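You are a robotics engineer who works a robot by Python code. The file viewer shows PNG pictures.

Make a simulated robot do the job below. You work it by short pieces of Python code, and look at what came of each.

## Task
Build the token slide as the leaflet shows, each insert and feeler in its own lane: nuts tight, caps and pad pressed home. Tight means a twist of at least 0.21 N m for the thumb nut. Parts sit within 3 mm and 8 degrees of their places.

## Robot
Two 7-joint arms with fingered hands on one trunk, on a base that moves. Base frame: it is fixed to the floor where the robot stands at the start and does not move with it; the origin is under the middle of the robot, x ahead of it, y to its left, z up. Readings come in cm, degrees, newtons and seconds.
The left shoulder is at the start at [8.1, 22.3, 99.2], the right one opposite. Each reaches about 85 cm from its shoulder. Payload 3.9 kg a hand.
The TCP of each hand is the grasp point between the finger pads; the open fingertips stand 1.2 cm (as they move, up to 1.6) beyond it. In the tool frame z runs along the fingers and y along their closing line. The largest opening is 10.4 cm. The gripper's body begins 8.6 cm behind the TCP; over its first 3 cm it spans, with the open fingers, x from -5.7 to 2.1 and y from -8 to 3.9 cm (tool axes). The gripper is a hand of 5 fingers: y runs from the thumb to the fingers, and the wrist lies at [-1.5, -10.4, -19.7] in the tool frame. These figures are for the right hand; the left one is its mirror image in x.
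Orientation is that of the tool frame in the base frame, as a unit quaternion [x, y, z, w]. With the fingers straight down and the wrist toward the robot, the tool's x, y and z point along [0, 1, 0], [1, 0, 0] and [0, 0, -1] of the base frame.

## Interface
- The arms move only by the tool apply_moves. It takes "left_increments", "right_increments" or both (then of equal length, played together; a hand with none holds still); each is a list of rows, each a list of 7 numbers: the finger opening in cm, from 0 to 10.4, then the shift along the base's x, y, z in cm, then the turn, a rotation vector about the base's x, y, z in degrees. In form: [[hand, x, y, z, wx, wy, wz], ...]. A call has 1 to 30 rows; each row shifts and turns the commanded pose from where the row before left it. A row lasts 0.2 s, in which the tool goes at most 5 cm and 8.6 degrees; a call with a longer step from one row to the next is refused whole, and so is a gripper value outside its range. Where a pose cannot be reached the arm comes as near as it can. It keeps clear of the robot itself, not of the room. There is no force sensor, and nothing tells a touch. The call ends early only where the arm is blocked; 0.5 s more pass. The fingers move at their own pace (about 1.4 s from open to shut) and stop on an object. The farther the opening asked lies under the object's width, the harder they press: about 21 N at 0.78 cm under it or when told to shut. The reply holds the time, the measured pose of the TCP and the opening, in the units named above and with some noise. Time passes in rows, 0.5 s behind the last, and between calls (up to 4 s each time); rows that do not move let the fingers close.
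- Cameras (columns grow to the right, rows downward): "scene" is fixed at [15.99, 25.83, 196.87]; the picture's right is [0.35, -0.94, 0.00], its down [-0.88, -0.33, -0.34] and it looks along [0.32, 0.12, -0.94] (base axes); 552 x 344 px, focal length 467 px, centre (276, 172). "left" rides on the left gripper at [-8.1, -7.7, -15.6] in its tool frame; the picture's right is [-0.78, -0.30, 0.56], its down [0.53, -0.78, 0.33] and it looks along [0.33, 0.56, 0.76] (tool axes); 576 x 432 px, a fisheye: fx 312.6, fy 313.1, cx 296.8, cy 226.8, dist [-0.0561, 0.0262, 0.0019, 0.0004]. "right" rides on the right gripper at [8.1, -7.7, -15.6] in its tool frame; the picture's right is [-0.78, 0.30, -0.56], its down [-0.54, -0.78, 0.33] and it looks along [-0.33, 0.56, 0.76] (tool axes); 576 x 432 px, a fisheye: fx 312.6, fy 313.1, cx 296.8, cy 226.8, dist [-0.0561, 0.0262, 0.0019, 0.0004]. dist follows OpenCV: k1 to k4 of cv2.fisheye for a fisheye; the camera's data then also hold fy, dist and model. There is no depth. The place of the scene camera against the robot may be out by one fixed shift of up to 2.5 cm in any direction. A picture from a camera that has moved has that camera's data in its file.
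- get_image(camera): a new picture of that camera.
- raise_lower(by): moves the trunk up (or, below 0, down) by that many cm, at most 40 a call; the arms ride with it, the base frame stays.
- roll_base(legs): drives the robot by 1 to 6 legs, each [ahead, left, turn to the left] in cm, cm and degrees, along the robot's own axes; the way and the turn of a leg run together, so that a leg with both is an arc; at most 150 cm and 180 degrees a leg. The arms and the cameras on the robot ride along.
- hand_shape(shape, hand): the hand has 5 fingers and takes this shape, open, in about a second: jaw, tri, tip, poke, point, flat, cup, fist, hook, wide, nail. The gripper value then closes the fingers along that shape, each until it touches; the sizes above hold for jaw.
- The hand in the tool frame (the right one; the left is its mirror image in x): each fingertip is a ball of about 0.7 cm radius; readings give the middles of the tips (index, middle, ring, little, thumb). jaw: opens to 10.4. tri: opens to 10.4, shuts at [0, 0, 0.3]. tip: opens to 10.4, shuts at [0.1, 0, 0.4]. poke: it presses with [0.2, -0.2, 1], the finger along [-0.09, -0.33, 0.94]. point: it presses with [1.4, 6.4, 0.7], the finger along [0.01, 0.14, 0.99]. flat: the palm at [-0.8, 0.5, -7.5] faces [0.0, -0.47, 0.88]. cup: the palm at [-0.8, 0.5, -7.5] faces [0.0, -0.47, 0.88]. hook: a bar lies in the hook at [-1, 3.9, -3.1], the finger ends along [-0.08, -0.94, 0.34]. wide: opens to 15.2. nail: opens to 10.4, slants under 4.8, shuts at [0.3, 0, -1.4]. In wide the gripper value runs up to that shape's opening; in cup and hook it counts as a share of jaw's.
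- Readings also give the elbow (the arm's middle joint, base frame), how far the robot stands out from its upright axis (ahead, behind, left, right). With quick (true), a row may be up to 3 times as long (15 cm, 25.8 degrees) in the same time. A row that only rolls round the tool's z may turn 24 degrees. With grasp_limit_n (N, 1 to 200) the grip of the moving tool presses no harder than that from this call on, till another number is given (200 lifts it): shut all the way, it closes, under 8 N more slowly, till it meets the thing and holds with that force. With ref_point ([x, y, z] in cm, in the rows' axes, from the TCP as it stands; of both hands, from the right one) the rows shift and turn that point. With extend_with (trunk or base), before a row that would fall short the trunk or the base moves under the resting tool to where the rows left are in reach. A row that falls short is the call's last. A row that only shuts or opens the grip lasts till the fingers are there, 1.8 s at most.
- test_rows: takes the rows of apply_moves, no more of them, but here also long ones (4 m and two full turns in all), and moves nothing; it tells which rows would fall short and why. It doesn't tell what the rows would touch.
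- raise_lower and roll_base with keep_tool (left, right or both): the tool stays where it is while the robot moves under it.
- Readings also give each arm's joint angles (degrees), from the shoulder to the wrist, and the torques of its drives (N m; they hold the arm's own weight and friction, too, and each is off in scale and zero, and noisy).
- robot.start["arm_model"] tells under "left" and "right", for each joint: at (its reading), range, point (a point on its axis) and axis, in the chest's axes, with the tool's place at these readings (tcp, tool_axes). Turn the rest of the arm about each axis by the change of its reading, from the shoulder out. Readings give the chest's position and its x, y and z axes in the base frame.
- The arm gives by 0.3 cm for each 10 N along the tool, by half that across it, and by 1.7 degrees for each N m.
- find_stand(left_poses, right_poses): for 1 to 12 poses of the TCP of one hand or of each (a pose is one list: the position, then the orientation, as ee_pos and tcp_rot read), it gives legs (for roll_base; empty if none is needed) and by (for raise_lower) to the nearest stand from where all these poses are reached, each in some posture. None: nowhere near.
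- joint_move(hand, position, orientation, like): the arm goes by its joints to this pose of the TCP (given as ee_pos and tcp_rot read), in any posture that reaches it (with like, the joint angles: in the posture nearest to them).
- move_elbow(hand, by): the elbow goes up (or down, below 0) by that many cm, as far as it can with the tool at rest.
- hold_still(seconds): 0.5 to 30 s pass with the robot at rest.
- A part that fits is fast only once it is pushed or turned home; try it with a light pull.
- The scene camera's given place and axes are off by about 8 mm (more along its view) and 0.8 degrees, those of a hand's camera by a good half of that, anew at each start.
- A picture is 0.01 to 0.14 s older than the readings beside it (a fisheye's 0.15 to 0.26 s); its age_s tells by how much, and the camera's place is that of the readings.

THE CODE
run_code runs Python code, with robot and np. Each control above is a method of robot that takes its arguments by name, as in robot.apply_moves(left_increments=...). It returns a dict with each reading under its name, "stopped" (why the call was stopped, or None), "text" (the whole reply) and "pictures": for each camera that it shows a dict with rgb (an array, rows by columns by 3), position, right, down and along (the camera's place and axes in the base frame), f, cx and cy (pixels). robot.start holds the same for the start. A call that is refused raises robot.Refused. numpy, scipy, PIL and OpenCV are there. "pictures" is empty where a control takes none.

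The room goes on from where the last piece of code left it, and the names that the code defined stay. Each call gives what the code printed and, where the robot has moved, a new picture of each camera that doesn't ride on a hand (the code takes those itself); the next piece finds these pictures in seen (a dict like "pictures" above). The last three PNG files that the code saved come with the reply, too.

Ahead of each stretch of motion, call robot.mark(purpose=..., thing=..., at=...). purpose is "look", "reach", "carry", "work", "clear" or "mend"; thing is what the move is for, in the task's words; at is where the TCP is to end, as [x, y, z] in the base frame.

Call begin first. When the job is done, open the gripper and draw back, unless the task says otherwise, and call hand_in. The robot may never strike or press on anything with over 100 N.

Request:
begin()

```text
The code runs in /workdir/runs/start0.
clock: 0.0
left_ee_pos: [39.6, 40.73, 120.25]
left_tcp_rot: [0.707, 0.707, 0.0, -0.001]
left_grip_width: 10.36
left_shape: jaw
left_fingertips: [[-0.58, 5.75, 0.3], [1.07, 5.87, 0.41], [2.84, 6.08, 0.03], [4.33, 5.74, -1.96], [0.02, -5.91, 0.15]]
left_joint angles: [20.5, 125.4, 41.0, 84.1, 118.9, -96.7, 17.0]
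left_joint torques: [5.2, 10.13, 3.86, -3.26, -0.14, 0.77, 0.04]
left_elbow: [7.6, 48.38, 119.09]
right_ee_pos: [43.78, -0.11, 117.89]
right_tcp_rot: [0.707, 0.708, 0.0, 0.0]
right_grip_width: 10.37
right_shape: jaw
right_fingertips: [[0.56, 5.79, 0.29], [-1.08, 5.86, 0.45], [-2.72, 5.93, 0.01], [-4.27, 5.61, -1.93], [-0.01, -5.88, 0.11]]
right_joint angles: [146.4, 13.7, -66.9, 84.2, -87.7, 114.2, -107.8]
right_joint torques: [11.87, 1.62, 5.36, -2.23, -0.69, -0.25, 0.0]
right_elbow: [31.74, -28.17, 121.54]
trunk travel left (down, up): [-12.5, 26.6]
robot x, y, heading: [-0.11, 0.37, 0.1]
stands out: [51.3, 43.6, 56.6, 34.7]
chest position: [5.02, 0.76, 100.16]
chest axes: [[0.9666, -0.0016, -0.2563], [-0.0003, 1.0, -0.0077], [0.2563, 0.0075, 0.9666]]
at 0 s; pictures: scene
```

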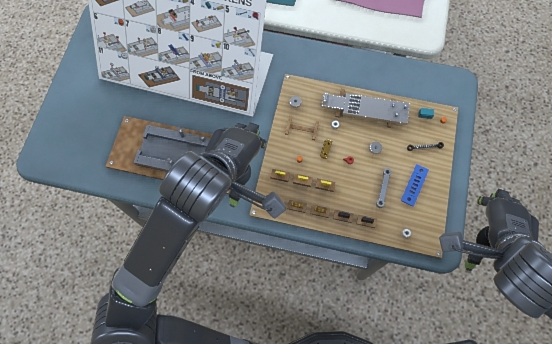

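```python
import json, os
from PIL import Image
print(robot.start.keys())
print({k:v for k,v in robot.start.items() if k not in('pictures','text')})
def save(p,name,scale=1):
    im=Image.fromarray(np.asarray(p['rgb']).astype(np.uint8))
    if scale!=1: im=im.resize((int(im.width*scale),int(im.height*scale)),Image.LANCZOS)
    im.save(name)
P={}
for c in ['scene','left','right']:
    r=robot.get_image(camera=c)
    P[c]=r['pictures'][c]
    print({k:v for k,v in P[c].items() if k!='rgb'})
    save(P[c],c+'.png',3 if c=='scene' else 2)
```

```text
dict_keys(['stopped', 'text', 'clock', 'left_ee_pos', 'left_tcp_rot', 'left_grip_width', 'left_shape', 'left_fingertips', 'left_joint angles', 'left_joint torques', 'left_elbow', 'right_ee_pos', 'right_tcp_rot', 'right_grip_width', 'right_shape', 'right_fingertips', 'right_joint angles', 'right_joint torques', 'right_elbow', 'trunk travel left (down, up)', 'robot x, y, heading', 'stands out', 'chest position', 'chest axes', 'pictures', 'arm_model'])
{'stopped': None, 'clock': 0.0, 'left_ee_pos': [39.6, 40.73, 120.25], 'left_tcp_rot': [0.707, 0.707, 0.0, -0.001], 'left_grip_width': 10.36, 'left_shape': 'jaw', 'left_fingertips': [[-0.58, 5.75, 0.3], [1.07, 5.87, 0.41], [2.84, 6.08, 0.03], [4.33, 5.74, -1.96], [0.02, -5.91, 0.15]], 'left_joint angles': [20.5, 125.4, 41.0, 84.1, 118.9, -96.7, 17.0], 'left_joint torques': [5.2, 10.13, 3.86, -3.26, -0.14, 0.77, 0.04], 'left_elbow': [7.6, 48.38, 119.09], 'right_ee_pos': [43.78, -0.11, 117.89], 'right_tcp_rot': [0.707, 0.708, 0.0, 0.0], 'right_grip_width': 10.37, 'right_shape': 'jaw', 'right_fingertips': [[0.56, 5.79, 0.29], [-1.08, 5.86, 0.45], [-2.72, 5.93, 0.01], [-4.27, 5.61, -1.93], [-0.01, -5.88, 0.11]], 'right_joint angles': [146.4, 13.7, -66.9, 84.2, -87.7, 114.2, -107.8], 'right_joint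 torques': [11.87, 1.62, 5.36, -2.23, -0.69, -0.25, 0.0], 'right_elbow': [31.74, -28.17, 121.54], 'trunk travel left (down, up)': [-12.5, 26.6], 'robot x, y, heading': [-0.11, 0.37, 0.1], 'stands out': [51.3, 43.6, 56.6, 34.7], 'chest position': [5.02, 0.76, 100.16], 'chest axes': [[0.9666, -0.0016, -0.2563], [-0.0003, 1.0, -0.0077], [0.2563, 0.0075, 0.9666]], 'arm_model': {'left': {'at': [20.46, 125.41, 40.96, 84.11, 118.89, -96.66, 17.03], 'range': [[-66.0, 170.0], [-23.0, 147.0], [-147.0, 147.0], [2.0, 144.0], [-164.0, 164.0], [-115.0, 115.0], [-172.0, 172.0]], 'point': [[3.21, 14.59, -0.04], [3.2, 21.54, 0.01], [1.15, 29.51, 5.39], [-2.59, 47.33, 19.48], [1.64, 46.12, 28.32], [11.74, 39.97, 45.14], [16.09, 40.04, 41.77]], 'axis': [[0.002, -1.0, -0.0074], [0.9342, -0.0008, 0.3569], [0.2084, -0.8106, -0.5473], [0.8312, 0.4417, -0.3377], [-0.4914, 0.2993, -0.8179], [-0.1738, -0.9539, -0.2447], [-0.7907, -0.0129, 0.612]], 'slides': [False, False, False, False, False, False, False], 'tcp': [27.02, 38.78, 28.84], 'tool_axes': [[-0.0057, 0.9999, 0.0137], [0.9647, 0.0019, 0.2632], [0.2631, 0.0147, -0.9647]]}, 'right': {'at': [146.35, 13.66, -66.94, 84.2, -87.68, 114.16, -107.83], 'range': [[-66.0, 170.0], [-23.0, 147.0], [-147.0, 147.0], [2.0, 144.0], [-164.0, 164.0], [-115.0, 115.0], [-172.0, 172.0]], 'point': [[3.28, -16.11, -0.27], [3.29, -23.07, -0.32], [8.52, -25.44, 7.66], [20.31, -29.19, 27.07], [19.91, -21.51, 33.27], [16.71, -3.79, 43.2], [21.06, -3.73, 39.84]], 'axis': [[0.002, -1.0, -0.0074], [0.8367, 0.0057, -0.5476], [0.5326, -0.2412, 0.8113], [-0.8198, -0.3854, 0.4235], [-0.1557, 0.8617, 0.4829], [-0.5838, 0.3141, -0.7487], [0.7907, 0.0109, -0.6121]], 'slides': [False, False, False, False, False, False, False], 'tcp': [31.97, -2.02, 26.94], 'tool_axes': [[-0.0036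, 0.9999, 0.0132], [0.9648, 0.0, 0.2631], [0.2631, 0.0136, -0.9647]]}}}
{'position': array([ 15.99,  25.83, 196.87]), 'right': array([ 0.3513, -0.9363,  0.    ]), 'down': array([-0.8815, -0.3307, -0.3369]), 'along': array([ 0.3154,  0.1183, -0.9415]), 'f': 466.9, 'cx': 276.0, 'cy': 172.0, 'age_s': 0.046}
{'position': array([ 31.83,  32.55, 135.79]), 'right': array([-0.2948, -0.7776, -0.5553]), 'down': array([-0.7783,  0.5326, -0.3327]), 'along': array([ 0.5544,  0.3341, -0.7622]), 'f': 312.6, 'cx': 296.8, 'cy': 226.8, 'fy': 313.1, 'dist': array([-0.0561,  0.0262,  0.0019,  0.0004]), 'model': 'fisheye', 'age_s': 0.233}
{'position': array([ 36.06,   7.8 , 133.37]), 'right': array([ 0.2976, -0.7761,  0.556 ]), 'down': array([-0.7773, -0.535 , -0.3309]), 'along': array([ 0.5543, -0.3337, -0.7624]), 'f': 312.6, 'cx': 296.8, 'cy': 226.8, 'fy': 313.1, 'dist': array([-0.0561,  0.0262,  0.0019,  0.0004]), 'model': 'fisheye', 'age_s': 0.252}
at 0 s; pictures: scene.png, left.png, right.png
```

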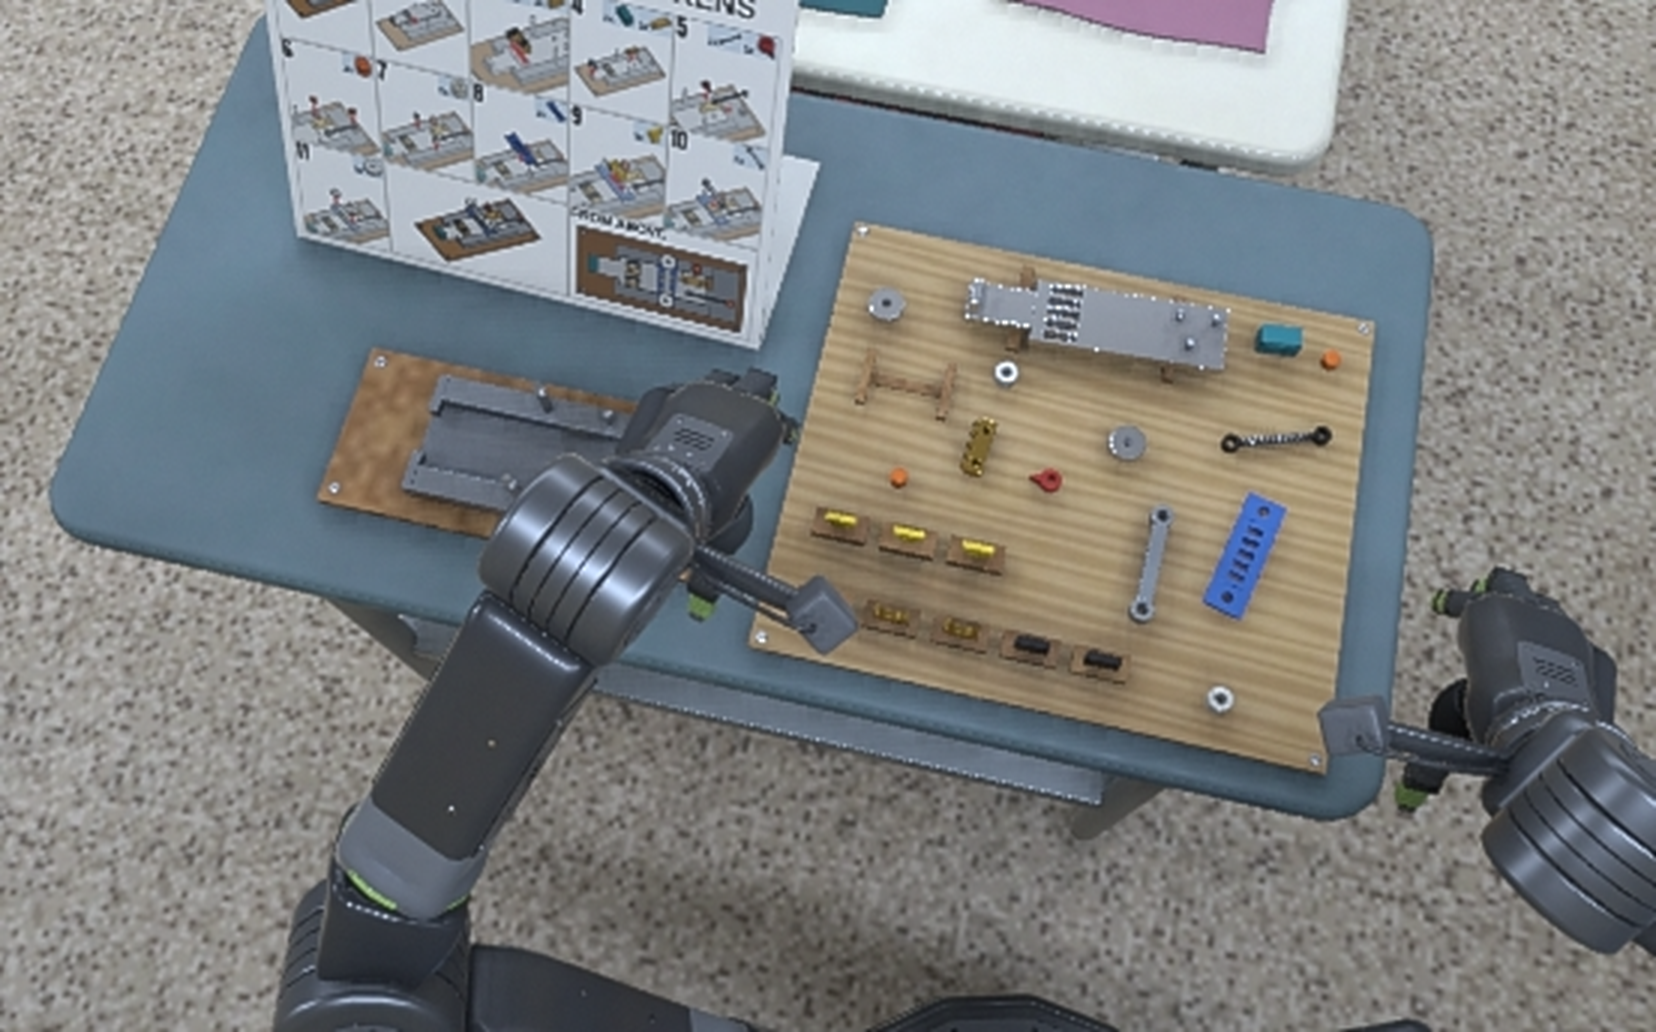

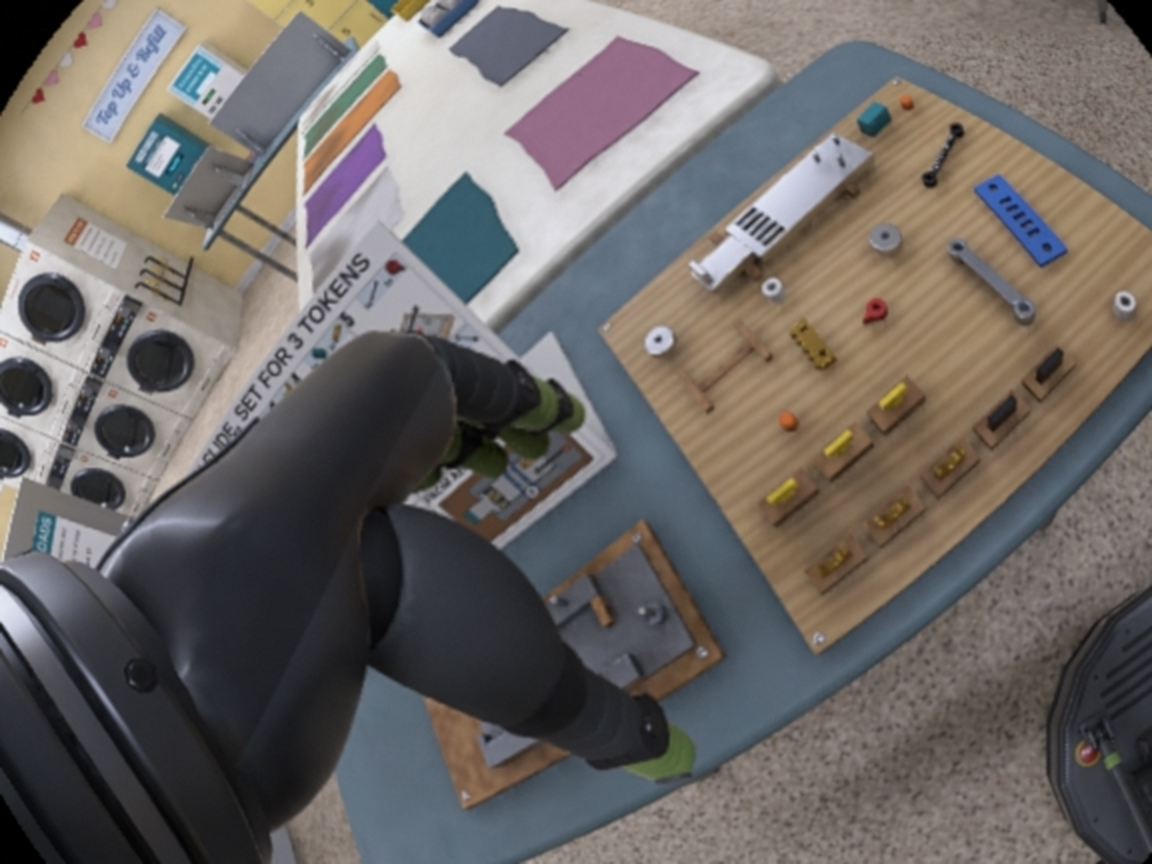

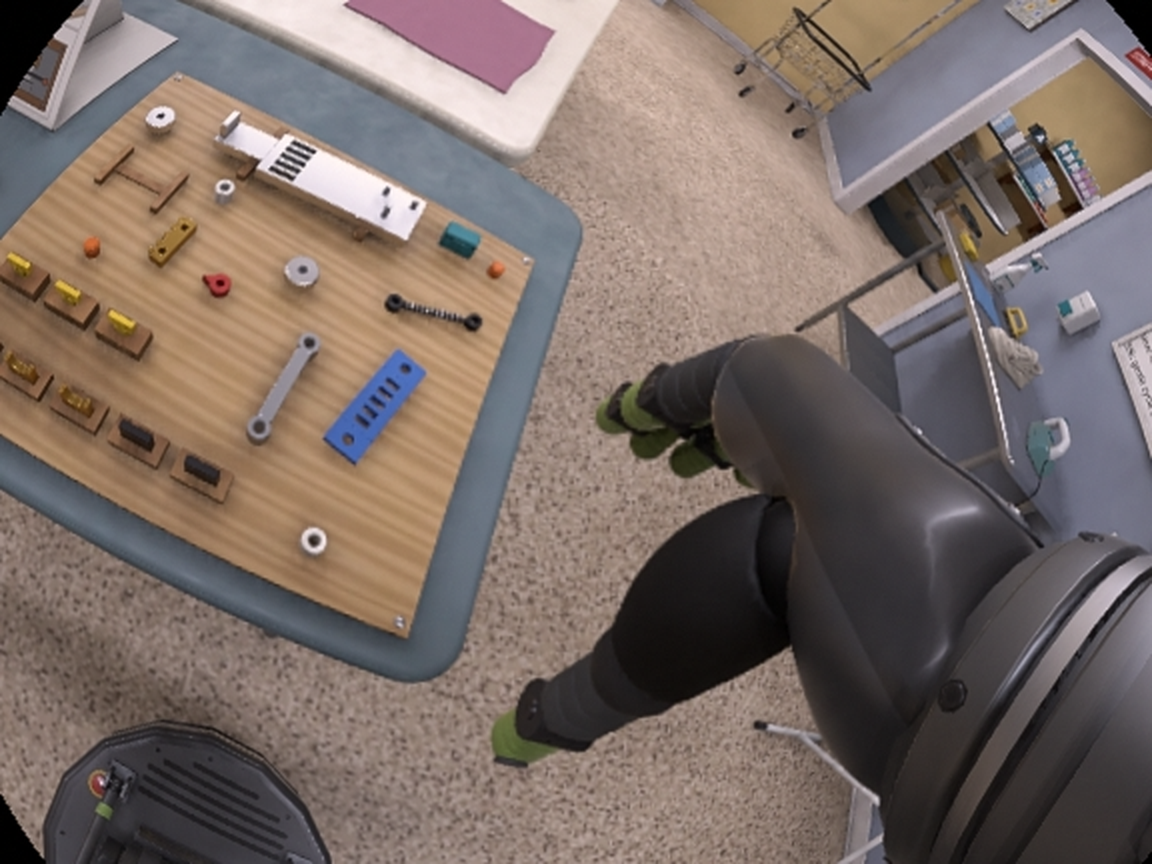

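```python
import cv2, pickle
from scipy.spatial.transform import Rotation as Rot
from scipy.optimize import least_squares
from PIL import ImageDraw
def camR(p): return np.array([p['right'],p['down'],p['along']],float).T
def ray(p,u,v):
    fy=p.get('fy',p['f'])
    x=(u-p['cx'])/p['f']; y=(v-p['cy'])/fy
    if p.get('model')=='fisheye':
        k=p['dist']; rd=np.hypot(x,y); th=rd
        for i in range(20):
            t2=th*th
            f=th*(1+k[0]*t2+k[1]*t2**2+k[2]*t2**3+k[3]*t2**4)-rd
            df=1+3*k[0]*t2+5*k[1]*t2**2+7*k[2]*t2**3+9*k[3]*t2**4
            th-=f/df
        s=np.sin(th)/max(rd,1e-9)
        d=np.array([x*s,y*s,np.cos(th)])
    else: d=np.array([x,y,1.]); d/=np.linalg.norm(d)
    d=camR(p)@d
    return np.array(p['position'],float), d/np.linalg.norm(d)
def proj(p,X):
    X=np.asarray(X,float)
    c=(X-np.array(p['position']))@np.linalg.inv(camR(p)).T
    fy=p.get('fy',p['f'])
    if p.get('model')=='fisheye':
        k=p['dist']; r=np.hypot(c[...,0],c[...,1]); th=np.arctan2(r,c[...,2]); t2=th*th
        rd=th*(1+k[0]*t2+k[1]*t2**2+k[2]*t2**3+k[3]*t2**4)
        s=rd/np.maximum(r,1e-9)
        return np.stack([p['cx']+p['f']*c[...,0]*s,p['cy']+fy*c[...,1]*s],-1)
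    return np.stack([p['cx']+p['f']*c[...,0]/c[...,2],p['cy']+fy*c[...,1]/c[...,2]],-1)
def onz(p,u,v,z):
    o,d=ray(p,u,v); return o+d*(z-o[2])/d[2]
def tri(obs):
    A=np.zeros((3,3));b=np.zeros(3)
    for p,u,v in obs:
        o,d=ray(p,u,v); M=np.eye(3)-np.outer(d,d); A+=M;b+=M@o
    X=np.linalg.solve(A,b)
    return X,[np.round(proj(p,X)-[u,v],1) for p,u,v in obs]
np.set_printoptions(precision=2,suppress=True,linewidth=160)
def S(u,v,s): return ((u+.5)/s-.5,(v+.5)/s-.5)
pts={'trayFL':[('scene',863,231),('left',607,327),('right',179,76)],
'trayFR':[('scene',1363,328),('left',897,82),('right',527,261)],
'trayNR':[('scene',1315,761),('right',400,622)],
'trayNL':[('scene',762,636),('left',818,638)],
'nutA':[('scene',886,302),('left',659,340),('right',160,118)],
'nutB':[('scene',1126,442),('left',884,237),('right',301,270)],
'spA':[('scene',1005,372),('left',772,287),('right',224,187)],
'spB':[('scene',1220,698),('left',1125,302),('right',313,541)],
'leafBR':[('scene',757,346),('left',615,459),('right',51,128)],
'baseNL':[('scene',334,487),('left',466,796)],
}
for n,l in pts.items():
    obs=[(P[c],*S(u,v,3 if c=='scene' else 2)) for c,u,v in l]
    print(n,*tri(obs), '| hands only', tri(obs[1:])[0] if len(obs)==3 else '')
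im=Image.fromarray(P['scene']['rgb']).crop((80,0,290,125)).resize((1680,1000),Image.BICUBIC); im.save('a.png')
```

```text
trayFL [76.88 45.79 90.76] [array([-1.,  1.]), array([0.5, 0.5]), array([ 1.9, -1.5])] | hands only [76.38 45.66 91.05]
trayFR [82.7   2.97 90.79] [array([-1. ,  1.7]), array([-0.7,  1.3]), array([ 3.3, -1.4])] | hands only [80.99  3.5  92.02]
trayNR [ 43.14   0.68 101.36] [array([-0.3, -0.4]), array([0.4, 0.8])] | hands only 
trayNL [ 37.91  39.01 101.43] [array([0.3, 0.5]), array([-1.1, -0.2])] | hands only 
nutA [70.41 41.44 91.73] [array([-1.2,  1.6]), array([0.3, 0.6]), array([ 2.6, -2.1])] | hands only [69.79 41.29 92.11]
nutB [64.94 18.87 92.42] [array([-1. ,  1.6]), array([-0.3,  0.4]), array([ 2.6, -1.8])] | hands only [64.34 18.93 92.87]
spA [67.58 29.92 92.16] [array([-0.8,  1.6]), array([-0.3,  0.5]), array([ 2.4, -1.7])] | hands only [66.97 29.83 92.6 ]
spB [47.    6.47 93.23] [array([-1.4,  1.8]), array([-0.7, -1.5]), array([ 1.6, -1.1])] | hands only [46.74  6.59 93.26]
leafBR [63.38 50.57 90.18] [array([-1.7,  1.7]), array([ 0.4, -1.3]), array([ 1.6, -1.3])] | hands only [63.17 50.77 90.01]
baseNL [39.08 76.71 92.47] [array([-0.4,  1.6]), array([-1. , -1.7])] | hands only
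at 0 s; pictures: a.png
```

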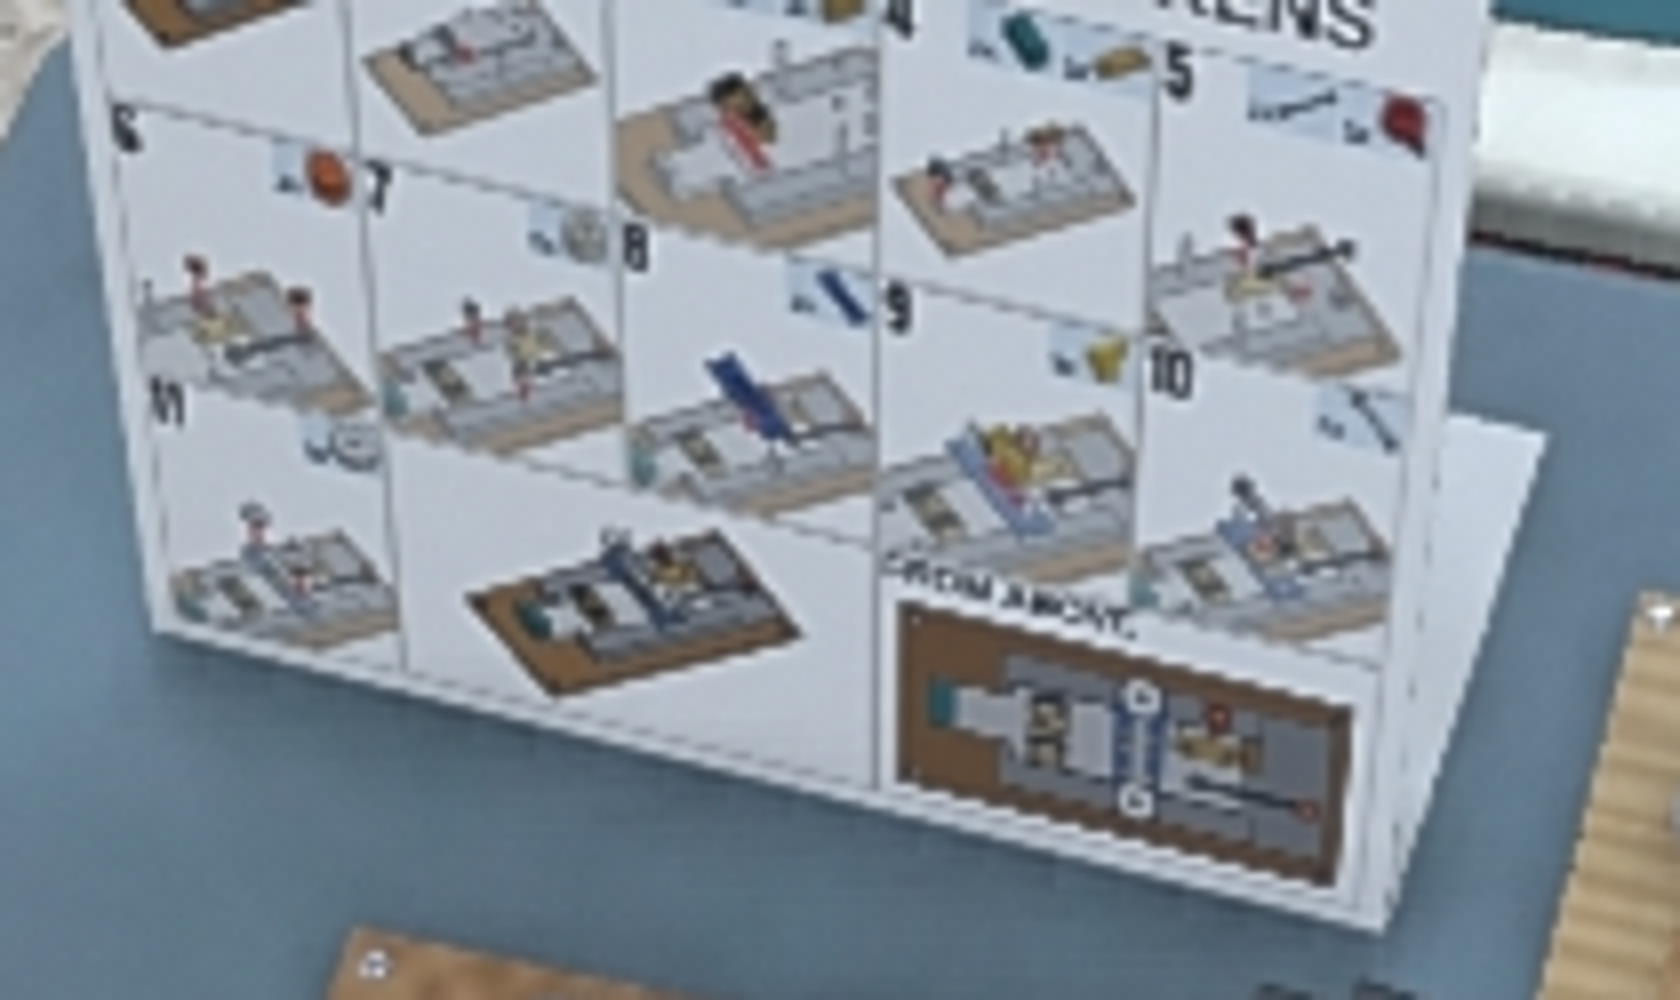

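```python
def sample(p,X,interp=cv2.INTER_CUBIC):
    uv=proj(p,X).astype(np.float32)
    return cv2.remap(np.asarray(p['rgb']).astype(np.uint8),uv[...,0],uv[...,1],interp)
def ortho(p,c,half,z,res=0.05,yaw=0,grid=None,name=None):
    # picture: up = +x (rotated by yaw), right = -y
    hx,hy=(half,half) if np.isscalar(half) else half
    a=np.arange(hx,-hx,-res); b=np.arange(hy,-hy,-res)
    A,B=np.meshgrid(a,b,indexing='ij')
    cy,sy=np.cos(np.radians(yaw)),np.sin(np.radians(yaw))
    X=np.stack([c[0]+cy*A-sy*B,c[1]+sy*A+cy*B,np.full_like(A,z)],-1)
    im=Image.fromarray(sample(p,X))
    if grid:
        d=ImageDraw.Draw(im)
        for x in np.arange(np.ceil((c[0]-hx)/grid)*grid,c[0]+hx,grid):
            r=(hx-(x-c[0]))/res; d.line([(0,r),(im.width,r)],fill=(255,255,0),width=1); d.text((2,r),'%.1f'%x,fill=(255,0,0))
        for y in np.arange(np.ceil((c[1]-hy)/grid)*grid,c[1]+hy,grid):
            r=(hy-(y-c[1]))/res; d.line([(r,0),(r,im.height)],fill=(255,255,0),width=1); d.text((r,2),'%.1f'%y,fill=(255,0,0))
    if name: im.save(name)
    return im
ortho(P['scene'],(58,45),(35,55),91,res=0.07,grid=10,name='a.png')
sc=P['scene']
BL=onz(sc,*S(297,237,3),90.2);BR=onz(sc,*S(757,346,3),90.2);print(BL,BR)
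# top right corner: left cam ray vs scene plane of right edge
o,d=ray(P['left'],*S(380,224,2))
o1,d1=ray(sc,*S(757,346,3));_,d2=ray(sc,*S(800,0,3)); n=np.cross(d1,d2)
t=((o1-o)@n)/(d@n);TR=o+t*d;print(TR)
for u,v in [(378,349),(318,501)]: print(onz(sc,*S(u,v,3),91.2))
for u,v in [(643,520),(724,657),(466,808)]: print(onz(P['left'],*S(u,v,2),91.2))
```

```text
[59.7  91.73 90.2 ] [63.97 50.33 90.2 ]
[ 72.31  49.52 118.71]
[52.11 79.71 91.2 ]
[38.23 78.08 91.2 ]
[55.62 50.01 91.2 ]
[41.72 47.98 91.2 ]
[37.7  78.32 91.2 ]
at 0 s; pictures: a.png
```

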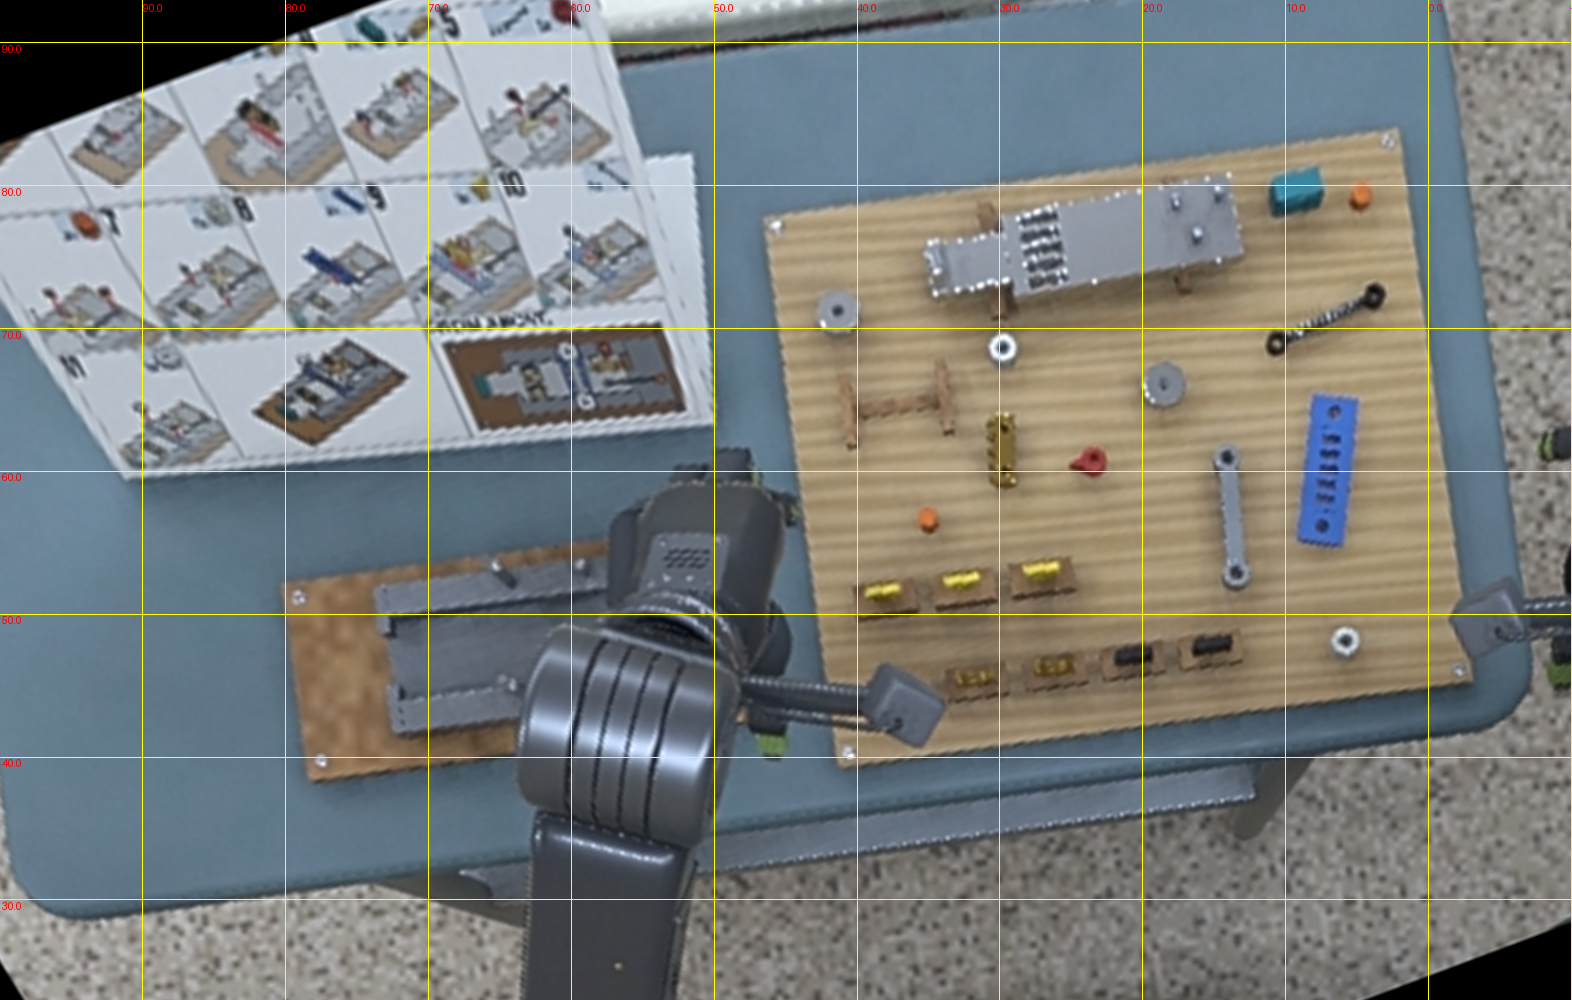

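```python
AM=robot.start['arm_model']
def fk_chest(h,q,full=False):
    m=AM[h]; R=np.eye(3); t=np.zeros(3); pts=[]; axs=[]
    for i in range(7):
        a=np.array(m['axis'][i]);a=a/np.linalg.norm(a); p=np.array(m['point'][i])
        pts.append(R@p+t); axs.append(R@a)
        th=np.radians(q[i]-m['at'][i]); K=np.array([[0,-a[2],a[1]],[a[2],0,-a[0]],[-a[1],a[0],0]])
        Ri=np.eye(3)+np.sin(th)*K+(1-np.cos(th))*K@K
        t=R@(p-Ri@p)+t; R=R@Ri
    out=(R@np.array(m['tcp'])+t, R@np.array(m['tool_axes']).T)
    return out+(np.array(pts),np.array(axs)) if full else out
def chest(st): return np.array(st['chest position']), np.array(st['chest axes']).T
def fk(h,q,ch):
    p,R,pts,axs=fk_chest(h,q,True); return ch[0]+ch[1]@p, ch[1]@R, ch[0]+pts@ch[1].T
def ik(h,p,R,ch,q0,w=0.004):
    rg=np.array(AM[h]['range']); lo,hi=rg[:,0]+3,rg[:,1]-3; mid=(lo+hi)/2
    pc=ch[1].T@(np.array(p)-ch[0]); Rc=ch[1].T@R
    q0=np.clip(q0,lo+.1,hi-.1)
    def f(q):
        a,B=fk_chest(h,q)
        return np.r_[a-pc,20*Rot.from_matrix(B@Rc.T).as_rotvec(),0.3*((q-mid)/(hi-lo)*2)**3,w*0.1*(q-q0)]
    r=least_squares(f,q0,bounds=(lo,hi),max_nfev=60)
    return r.x,np.linalg.norm(r.fun[:6])
R0=np.array([[0,1,0],[1,0,0],[0,0,-1]],float).T
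def Rz(a): return Rot.from_euler('z',a,degrees=True).as_matrix()
def Ry(a): return Rot.from_euler('y',a,degrees=True).as_matrix()
def Rx(a): return Rot.from_euler('x',a,degrees=True).as_matrix()
def Rd(yaw): return Rz(yaw)@R0   # fingers down, tool y at heading yaw
st=robot.start
for h in ['left','right']:
    print(fk(h,st[h+'_joint angles'],chest(st))[0],st[h+'_ee_pos'])
    print(fk_chest(h,[0]*7,True)[2])
for (bx,by,hd,cz) in [(2,42,7,122),(2,42,7,114)]:
    ch=(np.array([bx+0,by,cz]),Rz(hd)@Ry(5))
    print('stand',bx,by,hd,cz)
    for nm,p in [('fix',(47,64,94)),('fixL',(46,75,94)),('slide',(76,22,94)),('cap',(79,5,92)),('sp',(47,6,92)),('ins',(45,30,93)),('nut',(70,41,92))]:
        s=''
        for yaw in [-53,-23,7,37,67,97,127,157]:
            q,e=ik('right',p,Rd(yaw),ch,[40,40,-40,80,-40,40,-40])
            s+=' %d:%s'%(yaw,'ok' if e<.15 else '%.1f'%e)
            if yaw==97: qq=q
        print(nm,s,np.round(qq))
```

```text
[ 38.48  39.71 120.84] [39.6, 40.73, 120.25]
[[  3.21  14.59  -0.04]
 [  3.2   21.54   0.01]
 [  3.27  21.61  -9.82]
 [  5.46  21.78 -32.74]
 [  3.55  21.85 -42.43]
 [  3.71  22.01 -62.99]
 [  3.75  22.05 -68.49]]
[ 42.81  -1.14 118.08] [43.78, -0.11, 117.89]
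[[  3.28 -16.11  -0.27]
 [  3.3  -23.07  -0.32]
 [  3.38 -23.   -10.15]
 [  5.56 -22.83 -33.06]
 [  3.64 -22.75 -42.75]
 [  3.8  -22.61 -63.32]
 [  3.84 -22.56 -68.81]]
stand 2 42 7 122
fix  -53:3.5 -23:0.2 7:ok 37:ok 67:ok 97:ok 127:ok 157:1.8 [ 89.   0. -97.  68. -76.  49. 150.]
fixL  -53:10.8 -23:7.5 7:3.9 37:0.9 67:ok 97:0.9 127:3.9 157:7.5 [ 84. -20. -90.  42. 100. -52. -35.]
slide  -53:ok -23:ok 7:ok 37:ok 67:2.0 97:5.6 127:8.6 157:10.4 [ 88.  17. -87.   8. -56.  79.  77.]
cap  -53:1.1 -23:ok 7:0.6 37:3.3 67:6.8 97:10.2 127:12.7 157:13.7 [ 86.  29. -79.   7. -65.  76.  65.]
sp  -53:ok -23:ok 7:ok 37:ok 67:ok 97:ok 127:ok 157:ok [ 68.  76. -74.  86. -58.  76.  91.]
ins  -53:ok -23:ok 7:ok 37:ok 67:ok 97:ok 127:ok 157:ok [ 76.  57. -82. 107. -75.  59. 131.]
nut  -53:ok -23:ok 7:ok 37:ok 67:ok 97:2.2 127:5.6 157:8.1 [ 85.   1. -77.   8. -68.  75.  90.]
stand 2 42 7 114
fix  -53:3.5 -23:0.2 7:ok 37:ok 67:ok 97:ok 127:ok 157:1.6 [ 102.    0. -101.   70.  -62.   49.  151.]
fixL  -53:10.7 -23:7.5 7:3.9 37:0.8 67:ok 97:0.6 127:3.7 157:7.3 [ 94. -20. -90.  43. 108. -57. -32.]
slide  -53:ok -23:ok 7:ok 37:ok 67:1.7 97:5.4 127:8.4 157:10.3 [ 95.  17. -87.   8. -58.  85.  81.]
cap  -53:0.5 -23:ok 7:ok 37:2.8 67:6.3 97:9.8 127:12.4 157:13.5 [ 93.  29. -80.   7. -67.  82.  68.]
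sp  -53:ok -23:ok 7:ok 37:ok 67:ok 97:ok 127:ok 157:ok [ 83.  79. -78.  88. -56.  84.  98.]
ins  -53:ok -23:ok 7:ok 37:ok 67:ok 97:ok 127:ok 157:ok [ 91.  58. -87. 109. -67.  63. 135.]
nut  -53:ok -23:ok 7:ok 37:ok 67:ok 97:1.7 127:5.2 157:7.8 [ 93.   1. -84.   8. -60.  81.  95.]
at 0 s; pictures: none, as the robot has not moved
```

```python
for z in [15,25,35]:
    print(z,[onz(P['right'],*S(u,v,2),z)[:2].round(0) for u,v in [(45,830),(100,745),(190,722),(270,765),(330,860)]],[onz(P['left'],*S(u,v,2),z)[:2].round(0) for u,v in [(1150,590),(1075,660),(1050,750),(1085,860)]])
print(tri([(P['left'],*S(1087,753,2)),(P['right'],*S(98,783,2))]))
CAMT={'left':np.array([-8.1,-7.7,-15.6]),'right':np.array([8.1,-7.7,-15.6])}
def Rq(q): return Rot.from_quat(q).as_matrix()
CAMR={h:Rq(st[h+'_tcp_rot']).T@camR(P[h]) for h in ['left','right']}
print(CAMR)
e1=(BR-BL);e1/=np.linalg.norm(e1); e2=TR-BR; e2-=e1*(e2@e1); print(np.linalg.norm(e2)); e2/=np.linalg.norm(e2); ln=np.cross(e1,e2); print(e1,e2,ln)
ch=(np.array([7,40.5,115]),Rz(7)@Ry(8))
for s in [8,21,34]:
    c=BL+e1*s+e2*14+ln*18
    R=Rz(6+22)@Ry(-40)@R0
    R=Rot.from_rotvec(e2*np.radians(22)).as_matrix()@Rz(6)@Ry(-40)@R0
    p=c-R@CAMT['left']
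    q,e=ik('left',p,R,ch,[20,60,40,84,60,-40,17])
    pts=np.array([[0,0,1.1],[1,1.4,1.1],[-1,4,-3],[4.3,1.7,-.5],[-2.4,4,-4]])@R.T+p
    print(p,np.round(q),round(e,2),(pts-BL)@ln, fk('left',q,ch)[2][3])
```

```text
15 [array([-9., 27.]), array([12., 23.]), array([25., 10.]), array([25., -7.]), array([ 12., -24.])] [array([25., -7.]), array([23., 12.]), array([10., 24.]), array([-13.,  25.])]
25 [array([-5., 25.]), array([14., 22.]), array([26., 10.]), array([26., -5.]), array([ 14., -21.])] [array([25., -4.]), array([23., 14.]), array([12., 24.]), array([-9., 26.])]
35 [array([-1., 23.]), array([16., 21.]), array([27., 10.]), array([27., -4.]), array([ 16., -18.])] [array([26., -1.]), array([24., 16.]), array([14., 25.]), array([-6., 26.])]
(array([ 8.87, 19.24, 29.45]), [array([0.2, 0.2]), array([ 0.1, -0.3])])
{'left': array([[-0.78,  0.53,  0.33],
       [-0.29, -0.78,  0.56],
       [ 0.55,  0.33,  0.76]]), 'right': array([[-0.78, -0.53, -0.33],
       [ 0.3 , -0.78,  0.55],
       [-0.56,  0.33,  0.76]])}
29.66704261468411
[ 0.1  -0.99 -0.  ] [0.28 0.03 0.96] [-0.96 -0.1   0.28]
[ 57.45  97.52 102.83] [ 24.  61.  -2. 107.  15. -51.  41.] 0.0 [4.23 3.88 4.94 6.2  5.18] [10.51 91.53 99.99]
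[ 58.78  84.59 102.83] [ 32.  36.  -6. 119.  -1. -72.  31.] 0.0 [4.23 3.88 4.94 6.2  5.18] [17.97 83.11 91.45]
[ 60.12  71.66 102.83] [ 37.  14. -17. 122. -23. -82.  26.] 0.0 [4.23 3.88 4.94 6.2  5.18] [23.95 71.93 87.84]
at 0 s; pictures: none, as the robot has not moved
```

```python
ST={'s':robot.start}
def upd(r,show=True):
    ST['s']=r
    if show:
        print('t',r['clock'],'stopped',r['stopped'])
        for h in ['left','right']:
            print(h,r[h+'_ee_pos'],r[h+'_tcp_rot'],'w',r[h+'_grip_width'],r[h+'_shape'],'q',r[h+'_joint angles'],'elb',r[h+'_elbow'])
    return r
robot.mark(purpose='look',thing='leaflet',at=[58,85,105])
r=upd(robot.roll_base(legs=[[6,40,7]]))
r=upd(robot.raise_lower(by=21,keep_tool='both'))
print(r['text'])
```

```text
t 2.6 stopped None
left [37.65, 85.91, 120.22] [0.662, 0.75, -0.001, 0.0] w 10.36 jaw q [19.4, 125.2, 40.7, 83.3, 118.7, -96.1, 16.3] elb [5.16, 89.68, 119.12]
right [46.73, 45.89, 117.56] [0.663, 0.749, -0.002, 0.001] w 10.37 jaw q [145.9, 12.8, -67.6, 82.8, -88.3, 113.7, -108.7] elb [38.62, 16.85, 121.23]
t 6.3 stopped None
left [37.4, 85.71, 120.05] [0.662, 0.75, -0.001, -0.001] w 10.36 jaw q [3.9, 103.2, 21.9, 113.1, 95.3, -74.3, 28.6] elb [-0.63, 94.62, 130.28]
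right [46.7, 45.8, 117.54] [0.662, 0.75, -0.002, 0.001] w 10.37 jaw q [112.2, 20.5, -85.3, 107.1, -104.1, 93.5, -94.5] elb [37.54, 12.68, 133.91]
clock: 6.3
left_ee_pos: [37.4, 85.71, 120.05]
left_tcp_rot: [0.662, 0.75, -0.001, -0.001]
left_grip_width: 10.36
left_shape: jaw
left_fingertips: [[-0.58, 5.75, 0.3], [1.07, 5.87, 0.41], [2.84, 6.08, 0.03], [4.33, 5.74, -1.96], [0.02, -5.91, 0.15]]
left_joint angles: [3.9, 103.2, 21.9, 113.1, 95.3, -74.3, 28.6]
left_joint torques: [7.33, 11.91, 6.26, -2.77, -0.2, 0.62, 0.02]
left_elbow: [-0.63, 94.62, 130.28]
right_ee_pos: [46.7, 45.8, 117.54]
right_tcp_rot: [0.662, 0.75, -0.002, 0.001]
right_grip_width: 10.37
right_shape: jaw
right_fingertips: [[0.56, 5.79, 0.29], [-1.08, 5.86, 0.45], [-2.72, 5.93, 0.01], [-4.27, 5.61, -1.93], [-0.01, -5.88, 0.11]]
right_joint angles: [112.2, 20.5, -85.3, 107.1, -104.1, 93.5, -94.5]
right_joint torques: [15.04, 0.7, 7.69, -1.56, -0.71, 0.02, -0.02]
right_elbow: [37.54, 12.68, 133.91]
trunk travel left (down, up): [-33.5, 5.6]
robot x, y, heading: [3.47, 40.77, 7.1]
stands out: [51.2, 34.5, 61.5, 37.5]
chest position: [0.81, 40.59, 122.13]
chest axes: [[0.9923, 0.1228, -0.0132], [-0.1228, 0.9924, -0.0018], [0.0129, 0.0034, 0.9999]]
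at 6 s; pictures: scene
```

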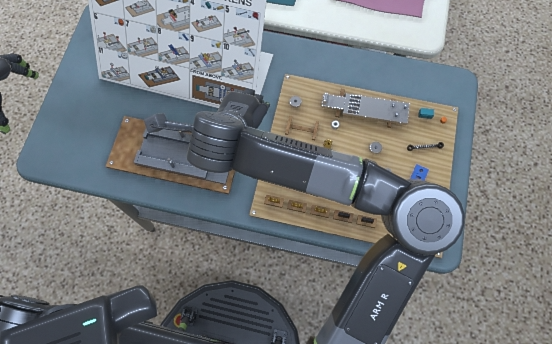

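```python
PICS={}
def snap(cam,name=None,n=4):
    ims=[]
    poses=[]
    for i in range(n):
        r=robot.get_image(camera=cam); p=dict(r['pictures'][cam]); ims.append(np.asarray(p['rgb']).astype(np.float32)); poses.append(np.r_[p['position'],p['right'],p['down'],p['along']])
    p['rgb']=np.clip(np.mean(ims,0)+.5,0,255).astype(np.uint8); p['cam']=cam
    m=np.mean(poses,0); p['position'],p['right'],p['down'],p['along']=m[:3],m[3:6],m[6:9],m[9:]
    p['spread']=np.std(poses,0)[:3]
    p['clock']=r.get('clock')
    if name: PICS[name]=p
    return p
r=robot.get_image(camera='left'); print(r['text'])
for c in ['left','right','scene']:
    p=snap(c,c[0]+'1'); print(p['position'],p['spread'],p['clock'])
    if c!='scene': save(p,c+'.png',2.5)
for c in P: P[c]['cam']=c; PICS[c[0]+'0']=P[c]
```

```text
taken
[ 30.77  76.82 135.63] [0. 0. 0.] None
[ 38.2   52.99 133.19] [0. 0. 0.] None
[ 15.99  25.83 196.87] [0. 0. 0.] None
at 6 s; pictures: left.png, right.png
```

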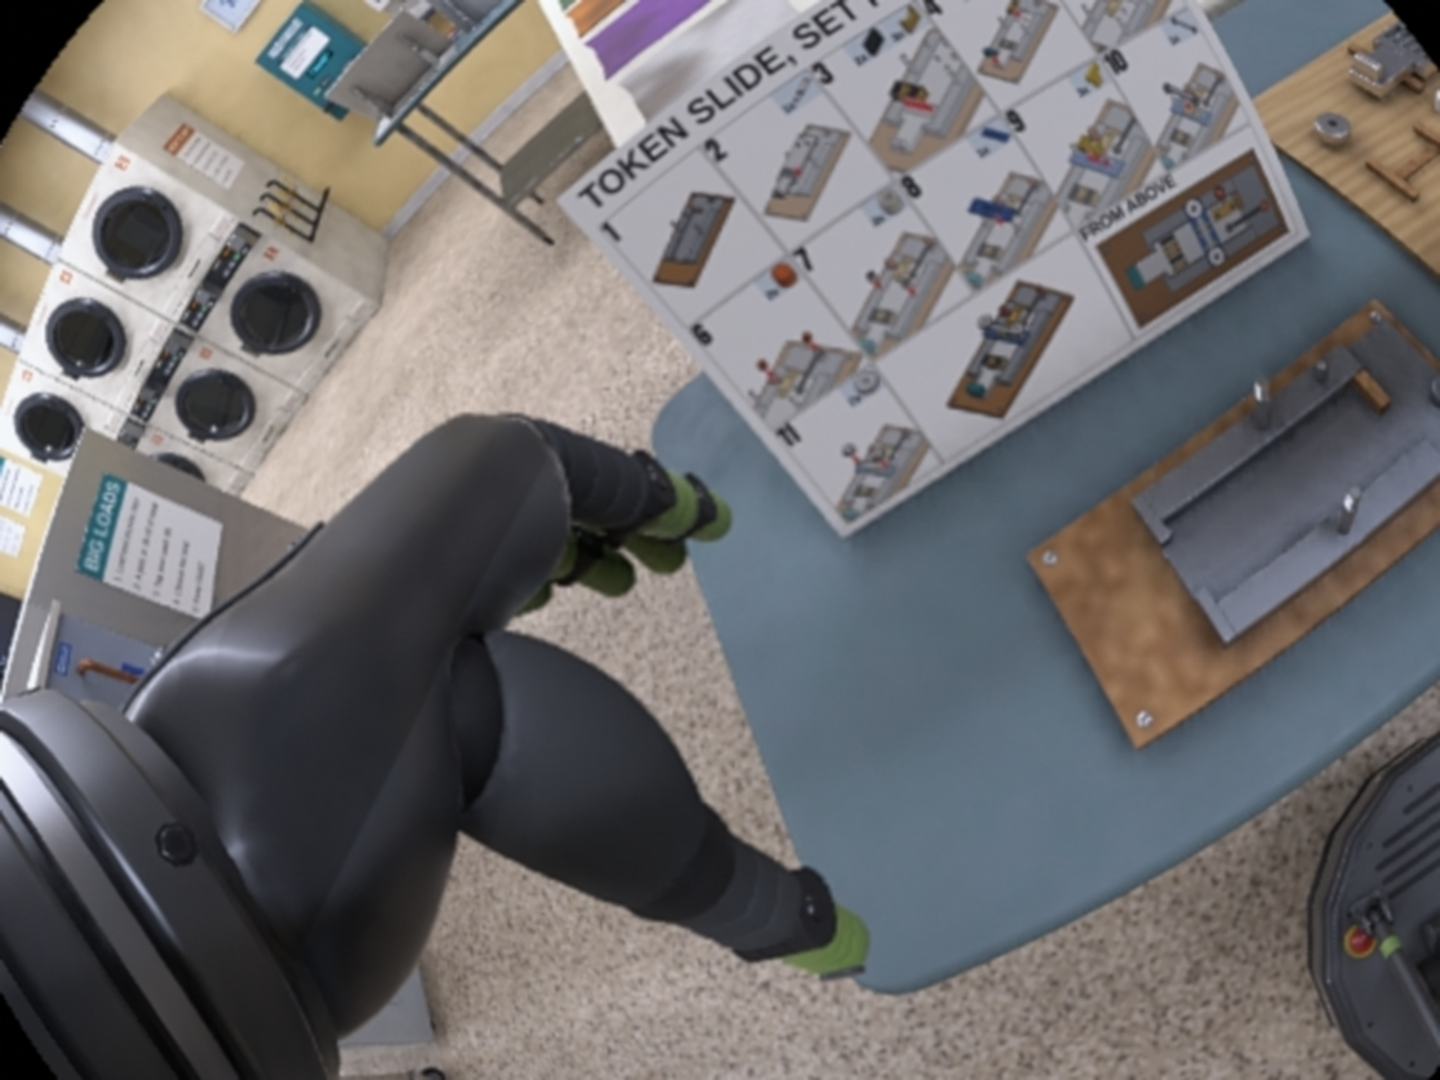

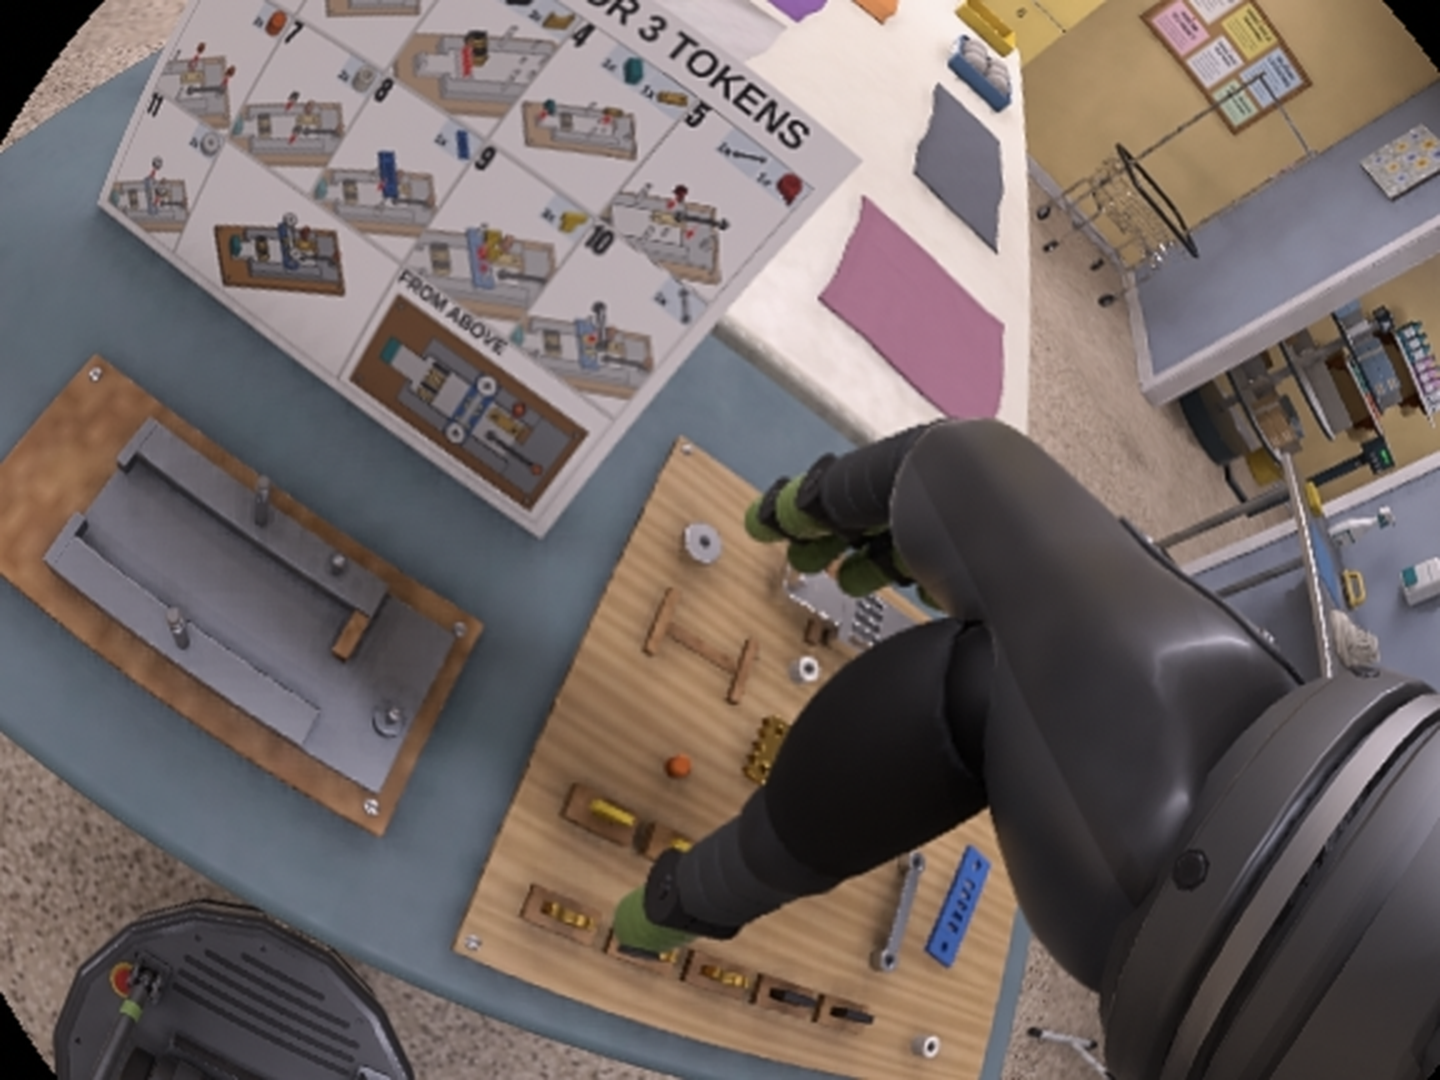

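```python
def pose(h):
    s=ST['s']; return np.array(s[h+'_ee_pos'],float),Rq(s[h+'_tcp_rot'])
CMD={h:list(pose(h))+[10.4] for h in ['left','right']}
def sync(h): CMD[h][0],CMD[h][1]=pose(h)
def plan(h,way,v=4.0,w=7.5,start=None):
    # way: list of (pos,R,grip[,v]); None keeps the value. returns rows and the end state
    p,R,g=start if start else CMD[h]; rows=[]
    for wp in way:
        p2=p if wp[0] is None else np.array(wp[0],float); R2=R if wp[1] is None else wp[1]; g2=g if wp[2] is None else wp[2]
        vv=wp[3] if len(wp)>3 else v
        rv=Rot.from_matrix(R2@R.T).as_rotvec(degrees=True)
        n=max(1,int(np.ceil(np.linalg.norm(p2-p)/vv-1e-6)),int(np.ceil(np.linalg.norm(rv)/w-1e-6)))
        for i in range(n): rows.append([float(g2)]+list(map(float,(p2-p)/n))+list(map(float,rv/n)))
        p,R,g=p2,R2,g2
    return rows,[p,R,g]
def go(right=None,left=None,v=4.0,w=7.5,show=True,test=False,**kw):
    rows={};end={}
    for h,way in (('right',right),('left',left)):
        if way: rows[h],end[h]=plan(h,way,v,w)
    n=max(len(x) for x in rows.values())
    for h in rows: rows[h]+= [[rows[h][-1][0],0,0,0,0,0,0]]*(n-len(rows[h]))
    if test:
        r=robot.test_rows(**{h+'_increments':rows[h][:30] for h in rows}); print(n,'rows:',r['text']); return r
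    for i in range(0,n,30):
        r=robot.apply_moves(**{h+'_increments':rows[h][i:i+30] for h in rows},**kw)
        upd(r,False)
        if r['stopped']: break
    for h in rows:
        CMD[h]=end[h]
        p,R=pose(h); e=p-end[h][0]; er=Rot.from_matrix(R@end[h][1].T).as_rotvec(degrees=True)
        if show: print(h,'t',r['clock'],'pos',p,'err',e,'roterr',er,'w',r[h+'_grip_width'],'q',np.round(r[h+'_joint angles']),'elb',np.round(r[h+'_elbow']))
        if r['stopped']: sync(h)
    if r['stopped']: print('STOPPED',r['stopped'], r['text'])
    return r
def fakecam(h,p,R):
    c=dict(P[h]); c['position']=p+R@CAMT[h]; M=R@CAMR[h]; c['right'],c['down'],c['along']=M.T; return c
def LP(s,hh,d=0): return BL+e1*s+e2*hh+ln*d
for (s,hh,d,pit,yw) in [(31,8,15,-36,-20),(22,19,16,-42,-22)]:
    R=Rot.from_rotvec(e2*np.radians(yw)).as_matrix()@Rz(6)@Ry(pit)@R0
    p=LP(s,hh,d)-R@CAMT['right']; c=fakecam('right',p,R)
    q,e=ik('right',p,R,chest(ST['s']),ST['s']['right_joint angles'])
    pts=np.array([[0,0,1.1],[-1,2.4,1.1],[1,4.5,-3],[-4.3,2.7,-.5],[2.4,4,-4],[0,-2.5,1]])@R.T+p
    print(p,np.round(q),round(e,2),(pts-BL)@ln,(pts-BL)@e1,pts[:,2])
    print([proj(c,LP(s+a,hh+b)).round() for a,b in [(-8,-7),(8,-7),(8,0),(-8,0),(-8,8),(8,8)]],proj(c,p))
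```

```text
[63.83 47.5  94.99] [  91.   -5. -125.   74. -151.   87.  -62.] 0.01 [ 0.92 -0.13  1.02  2.01  1.57  2.44] [44.71 46.15 43.61 48.89 41.92 44.16] [ 94.12  95.65  99.98  97.41 100.34  92.7 ]
[array([-62., 152.]), array([185., 285.]), array([252., 183.]), array([ 5., 15.]), array([ 123., -111.]), array([334.,  74.])] [295.14 284.06]
[ 65.32  56.14 107.63] [  97.  -18. -117.   56. -147.   88.  -76.] 0.01 [2.09 1.29 2.74 3.63 3.25 3.4 ] [36.32 37.72 34.98 40.33 33.26 35.8 ] [106.83 108.57 112.77 110.28 113.01 105.21]
[array([-81., 167.]), array([157., 299.]), array([218., 199.]), array([-13.,  36.]), array([101., -83.]), array([295.,  92.])] [295.14 284.06]
at 6 s; pictures: none, as the robot has not moved
```

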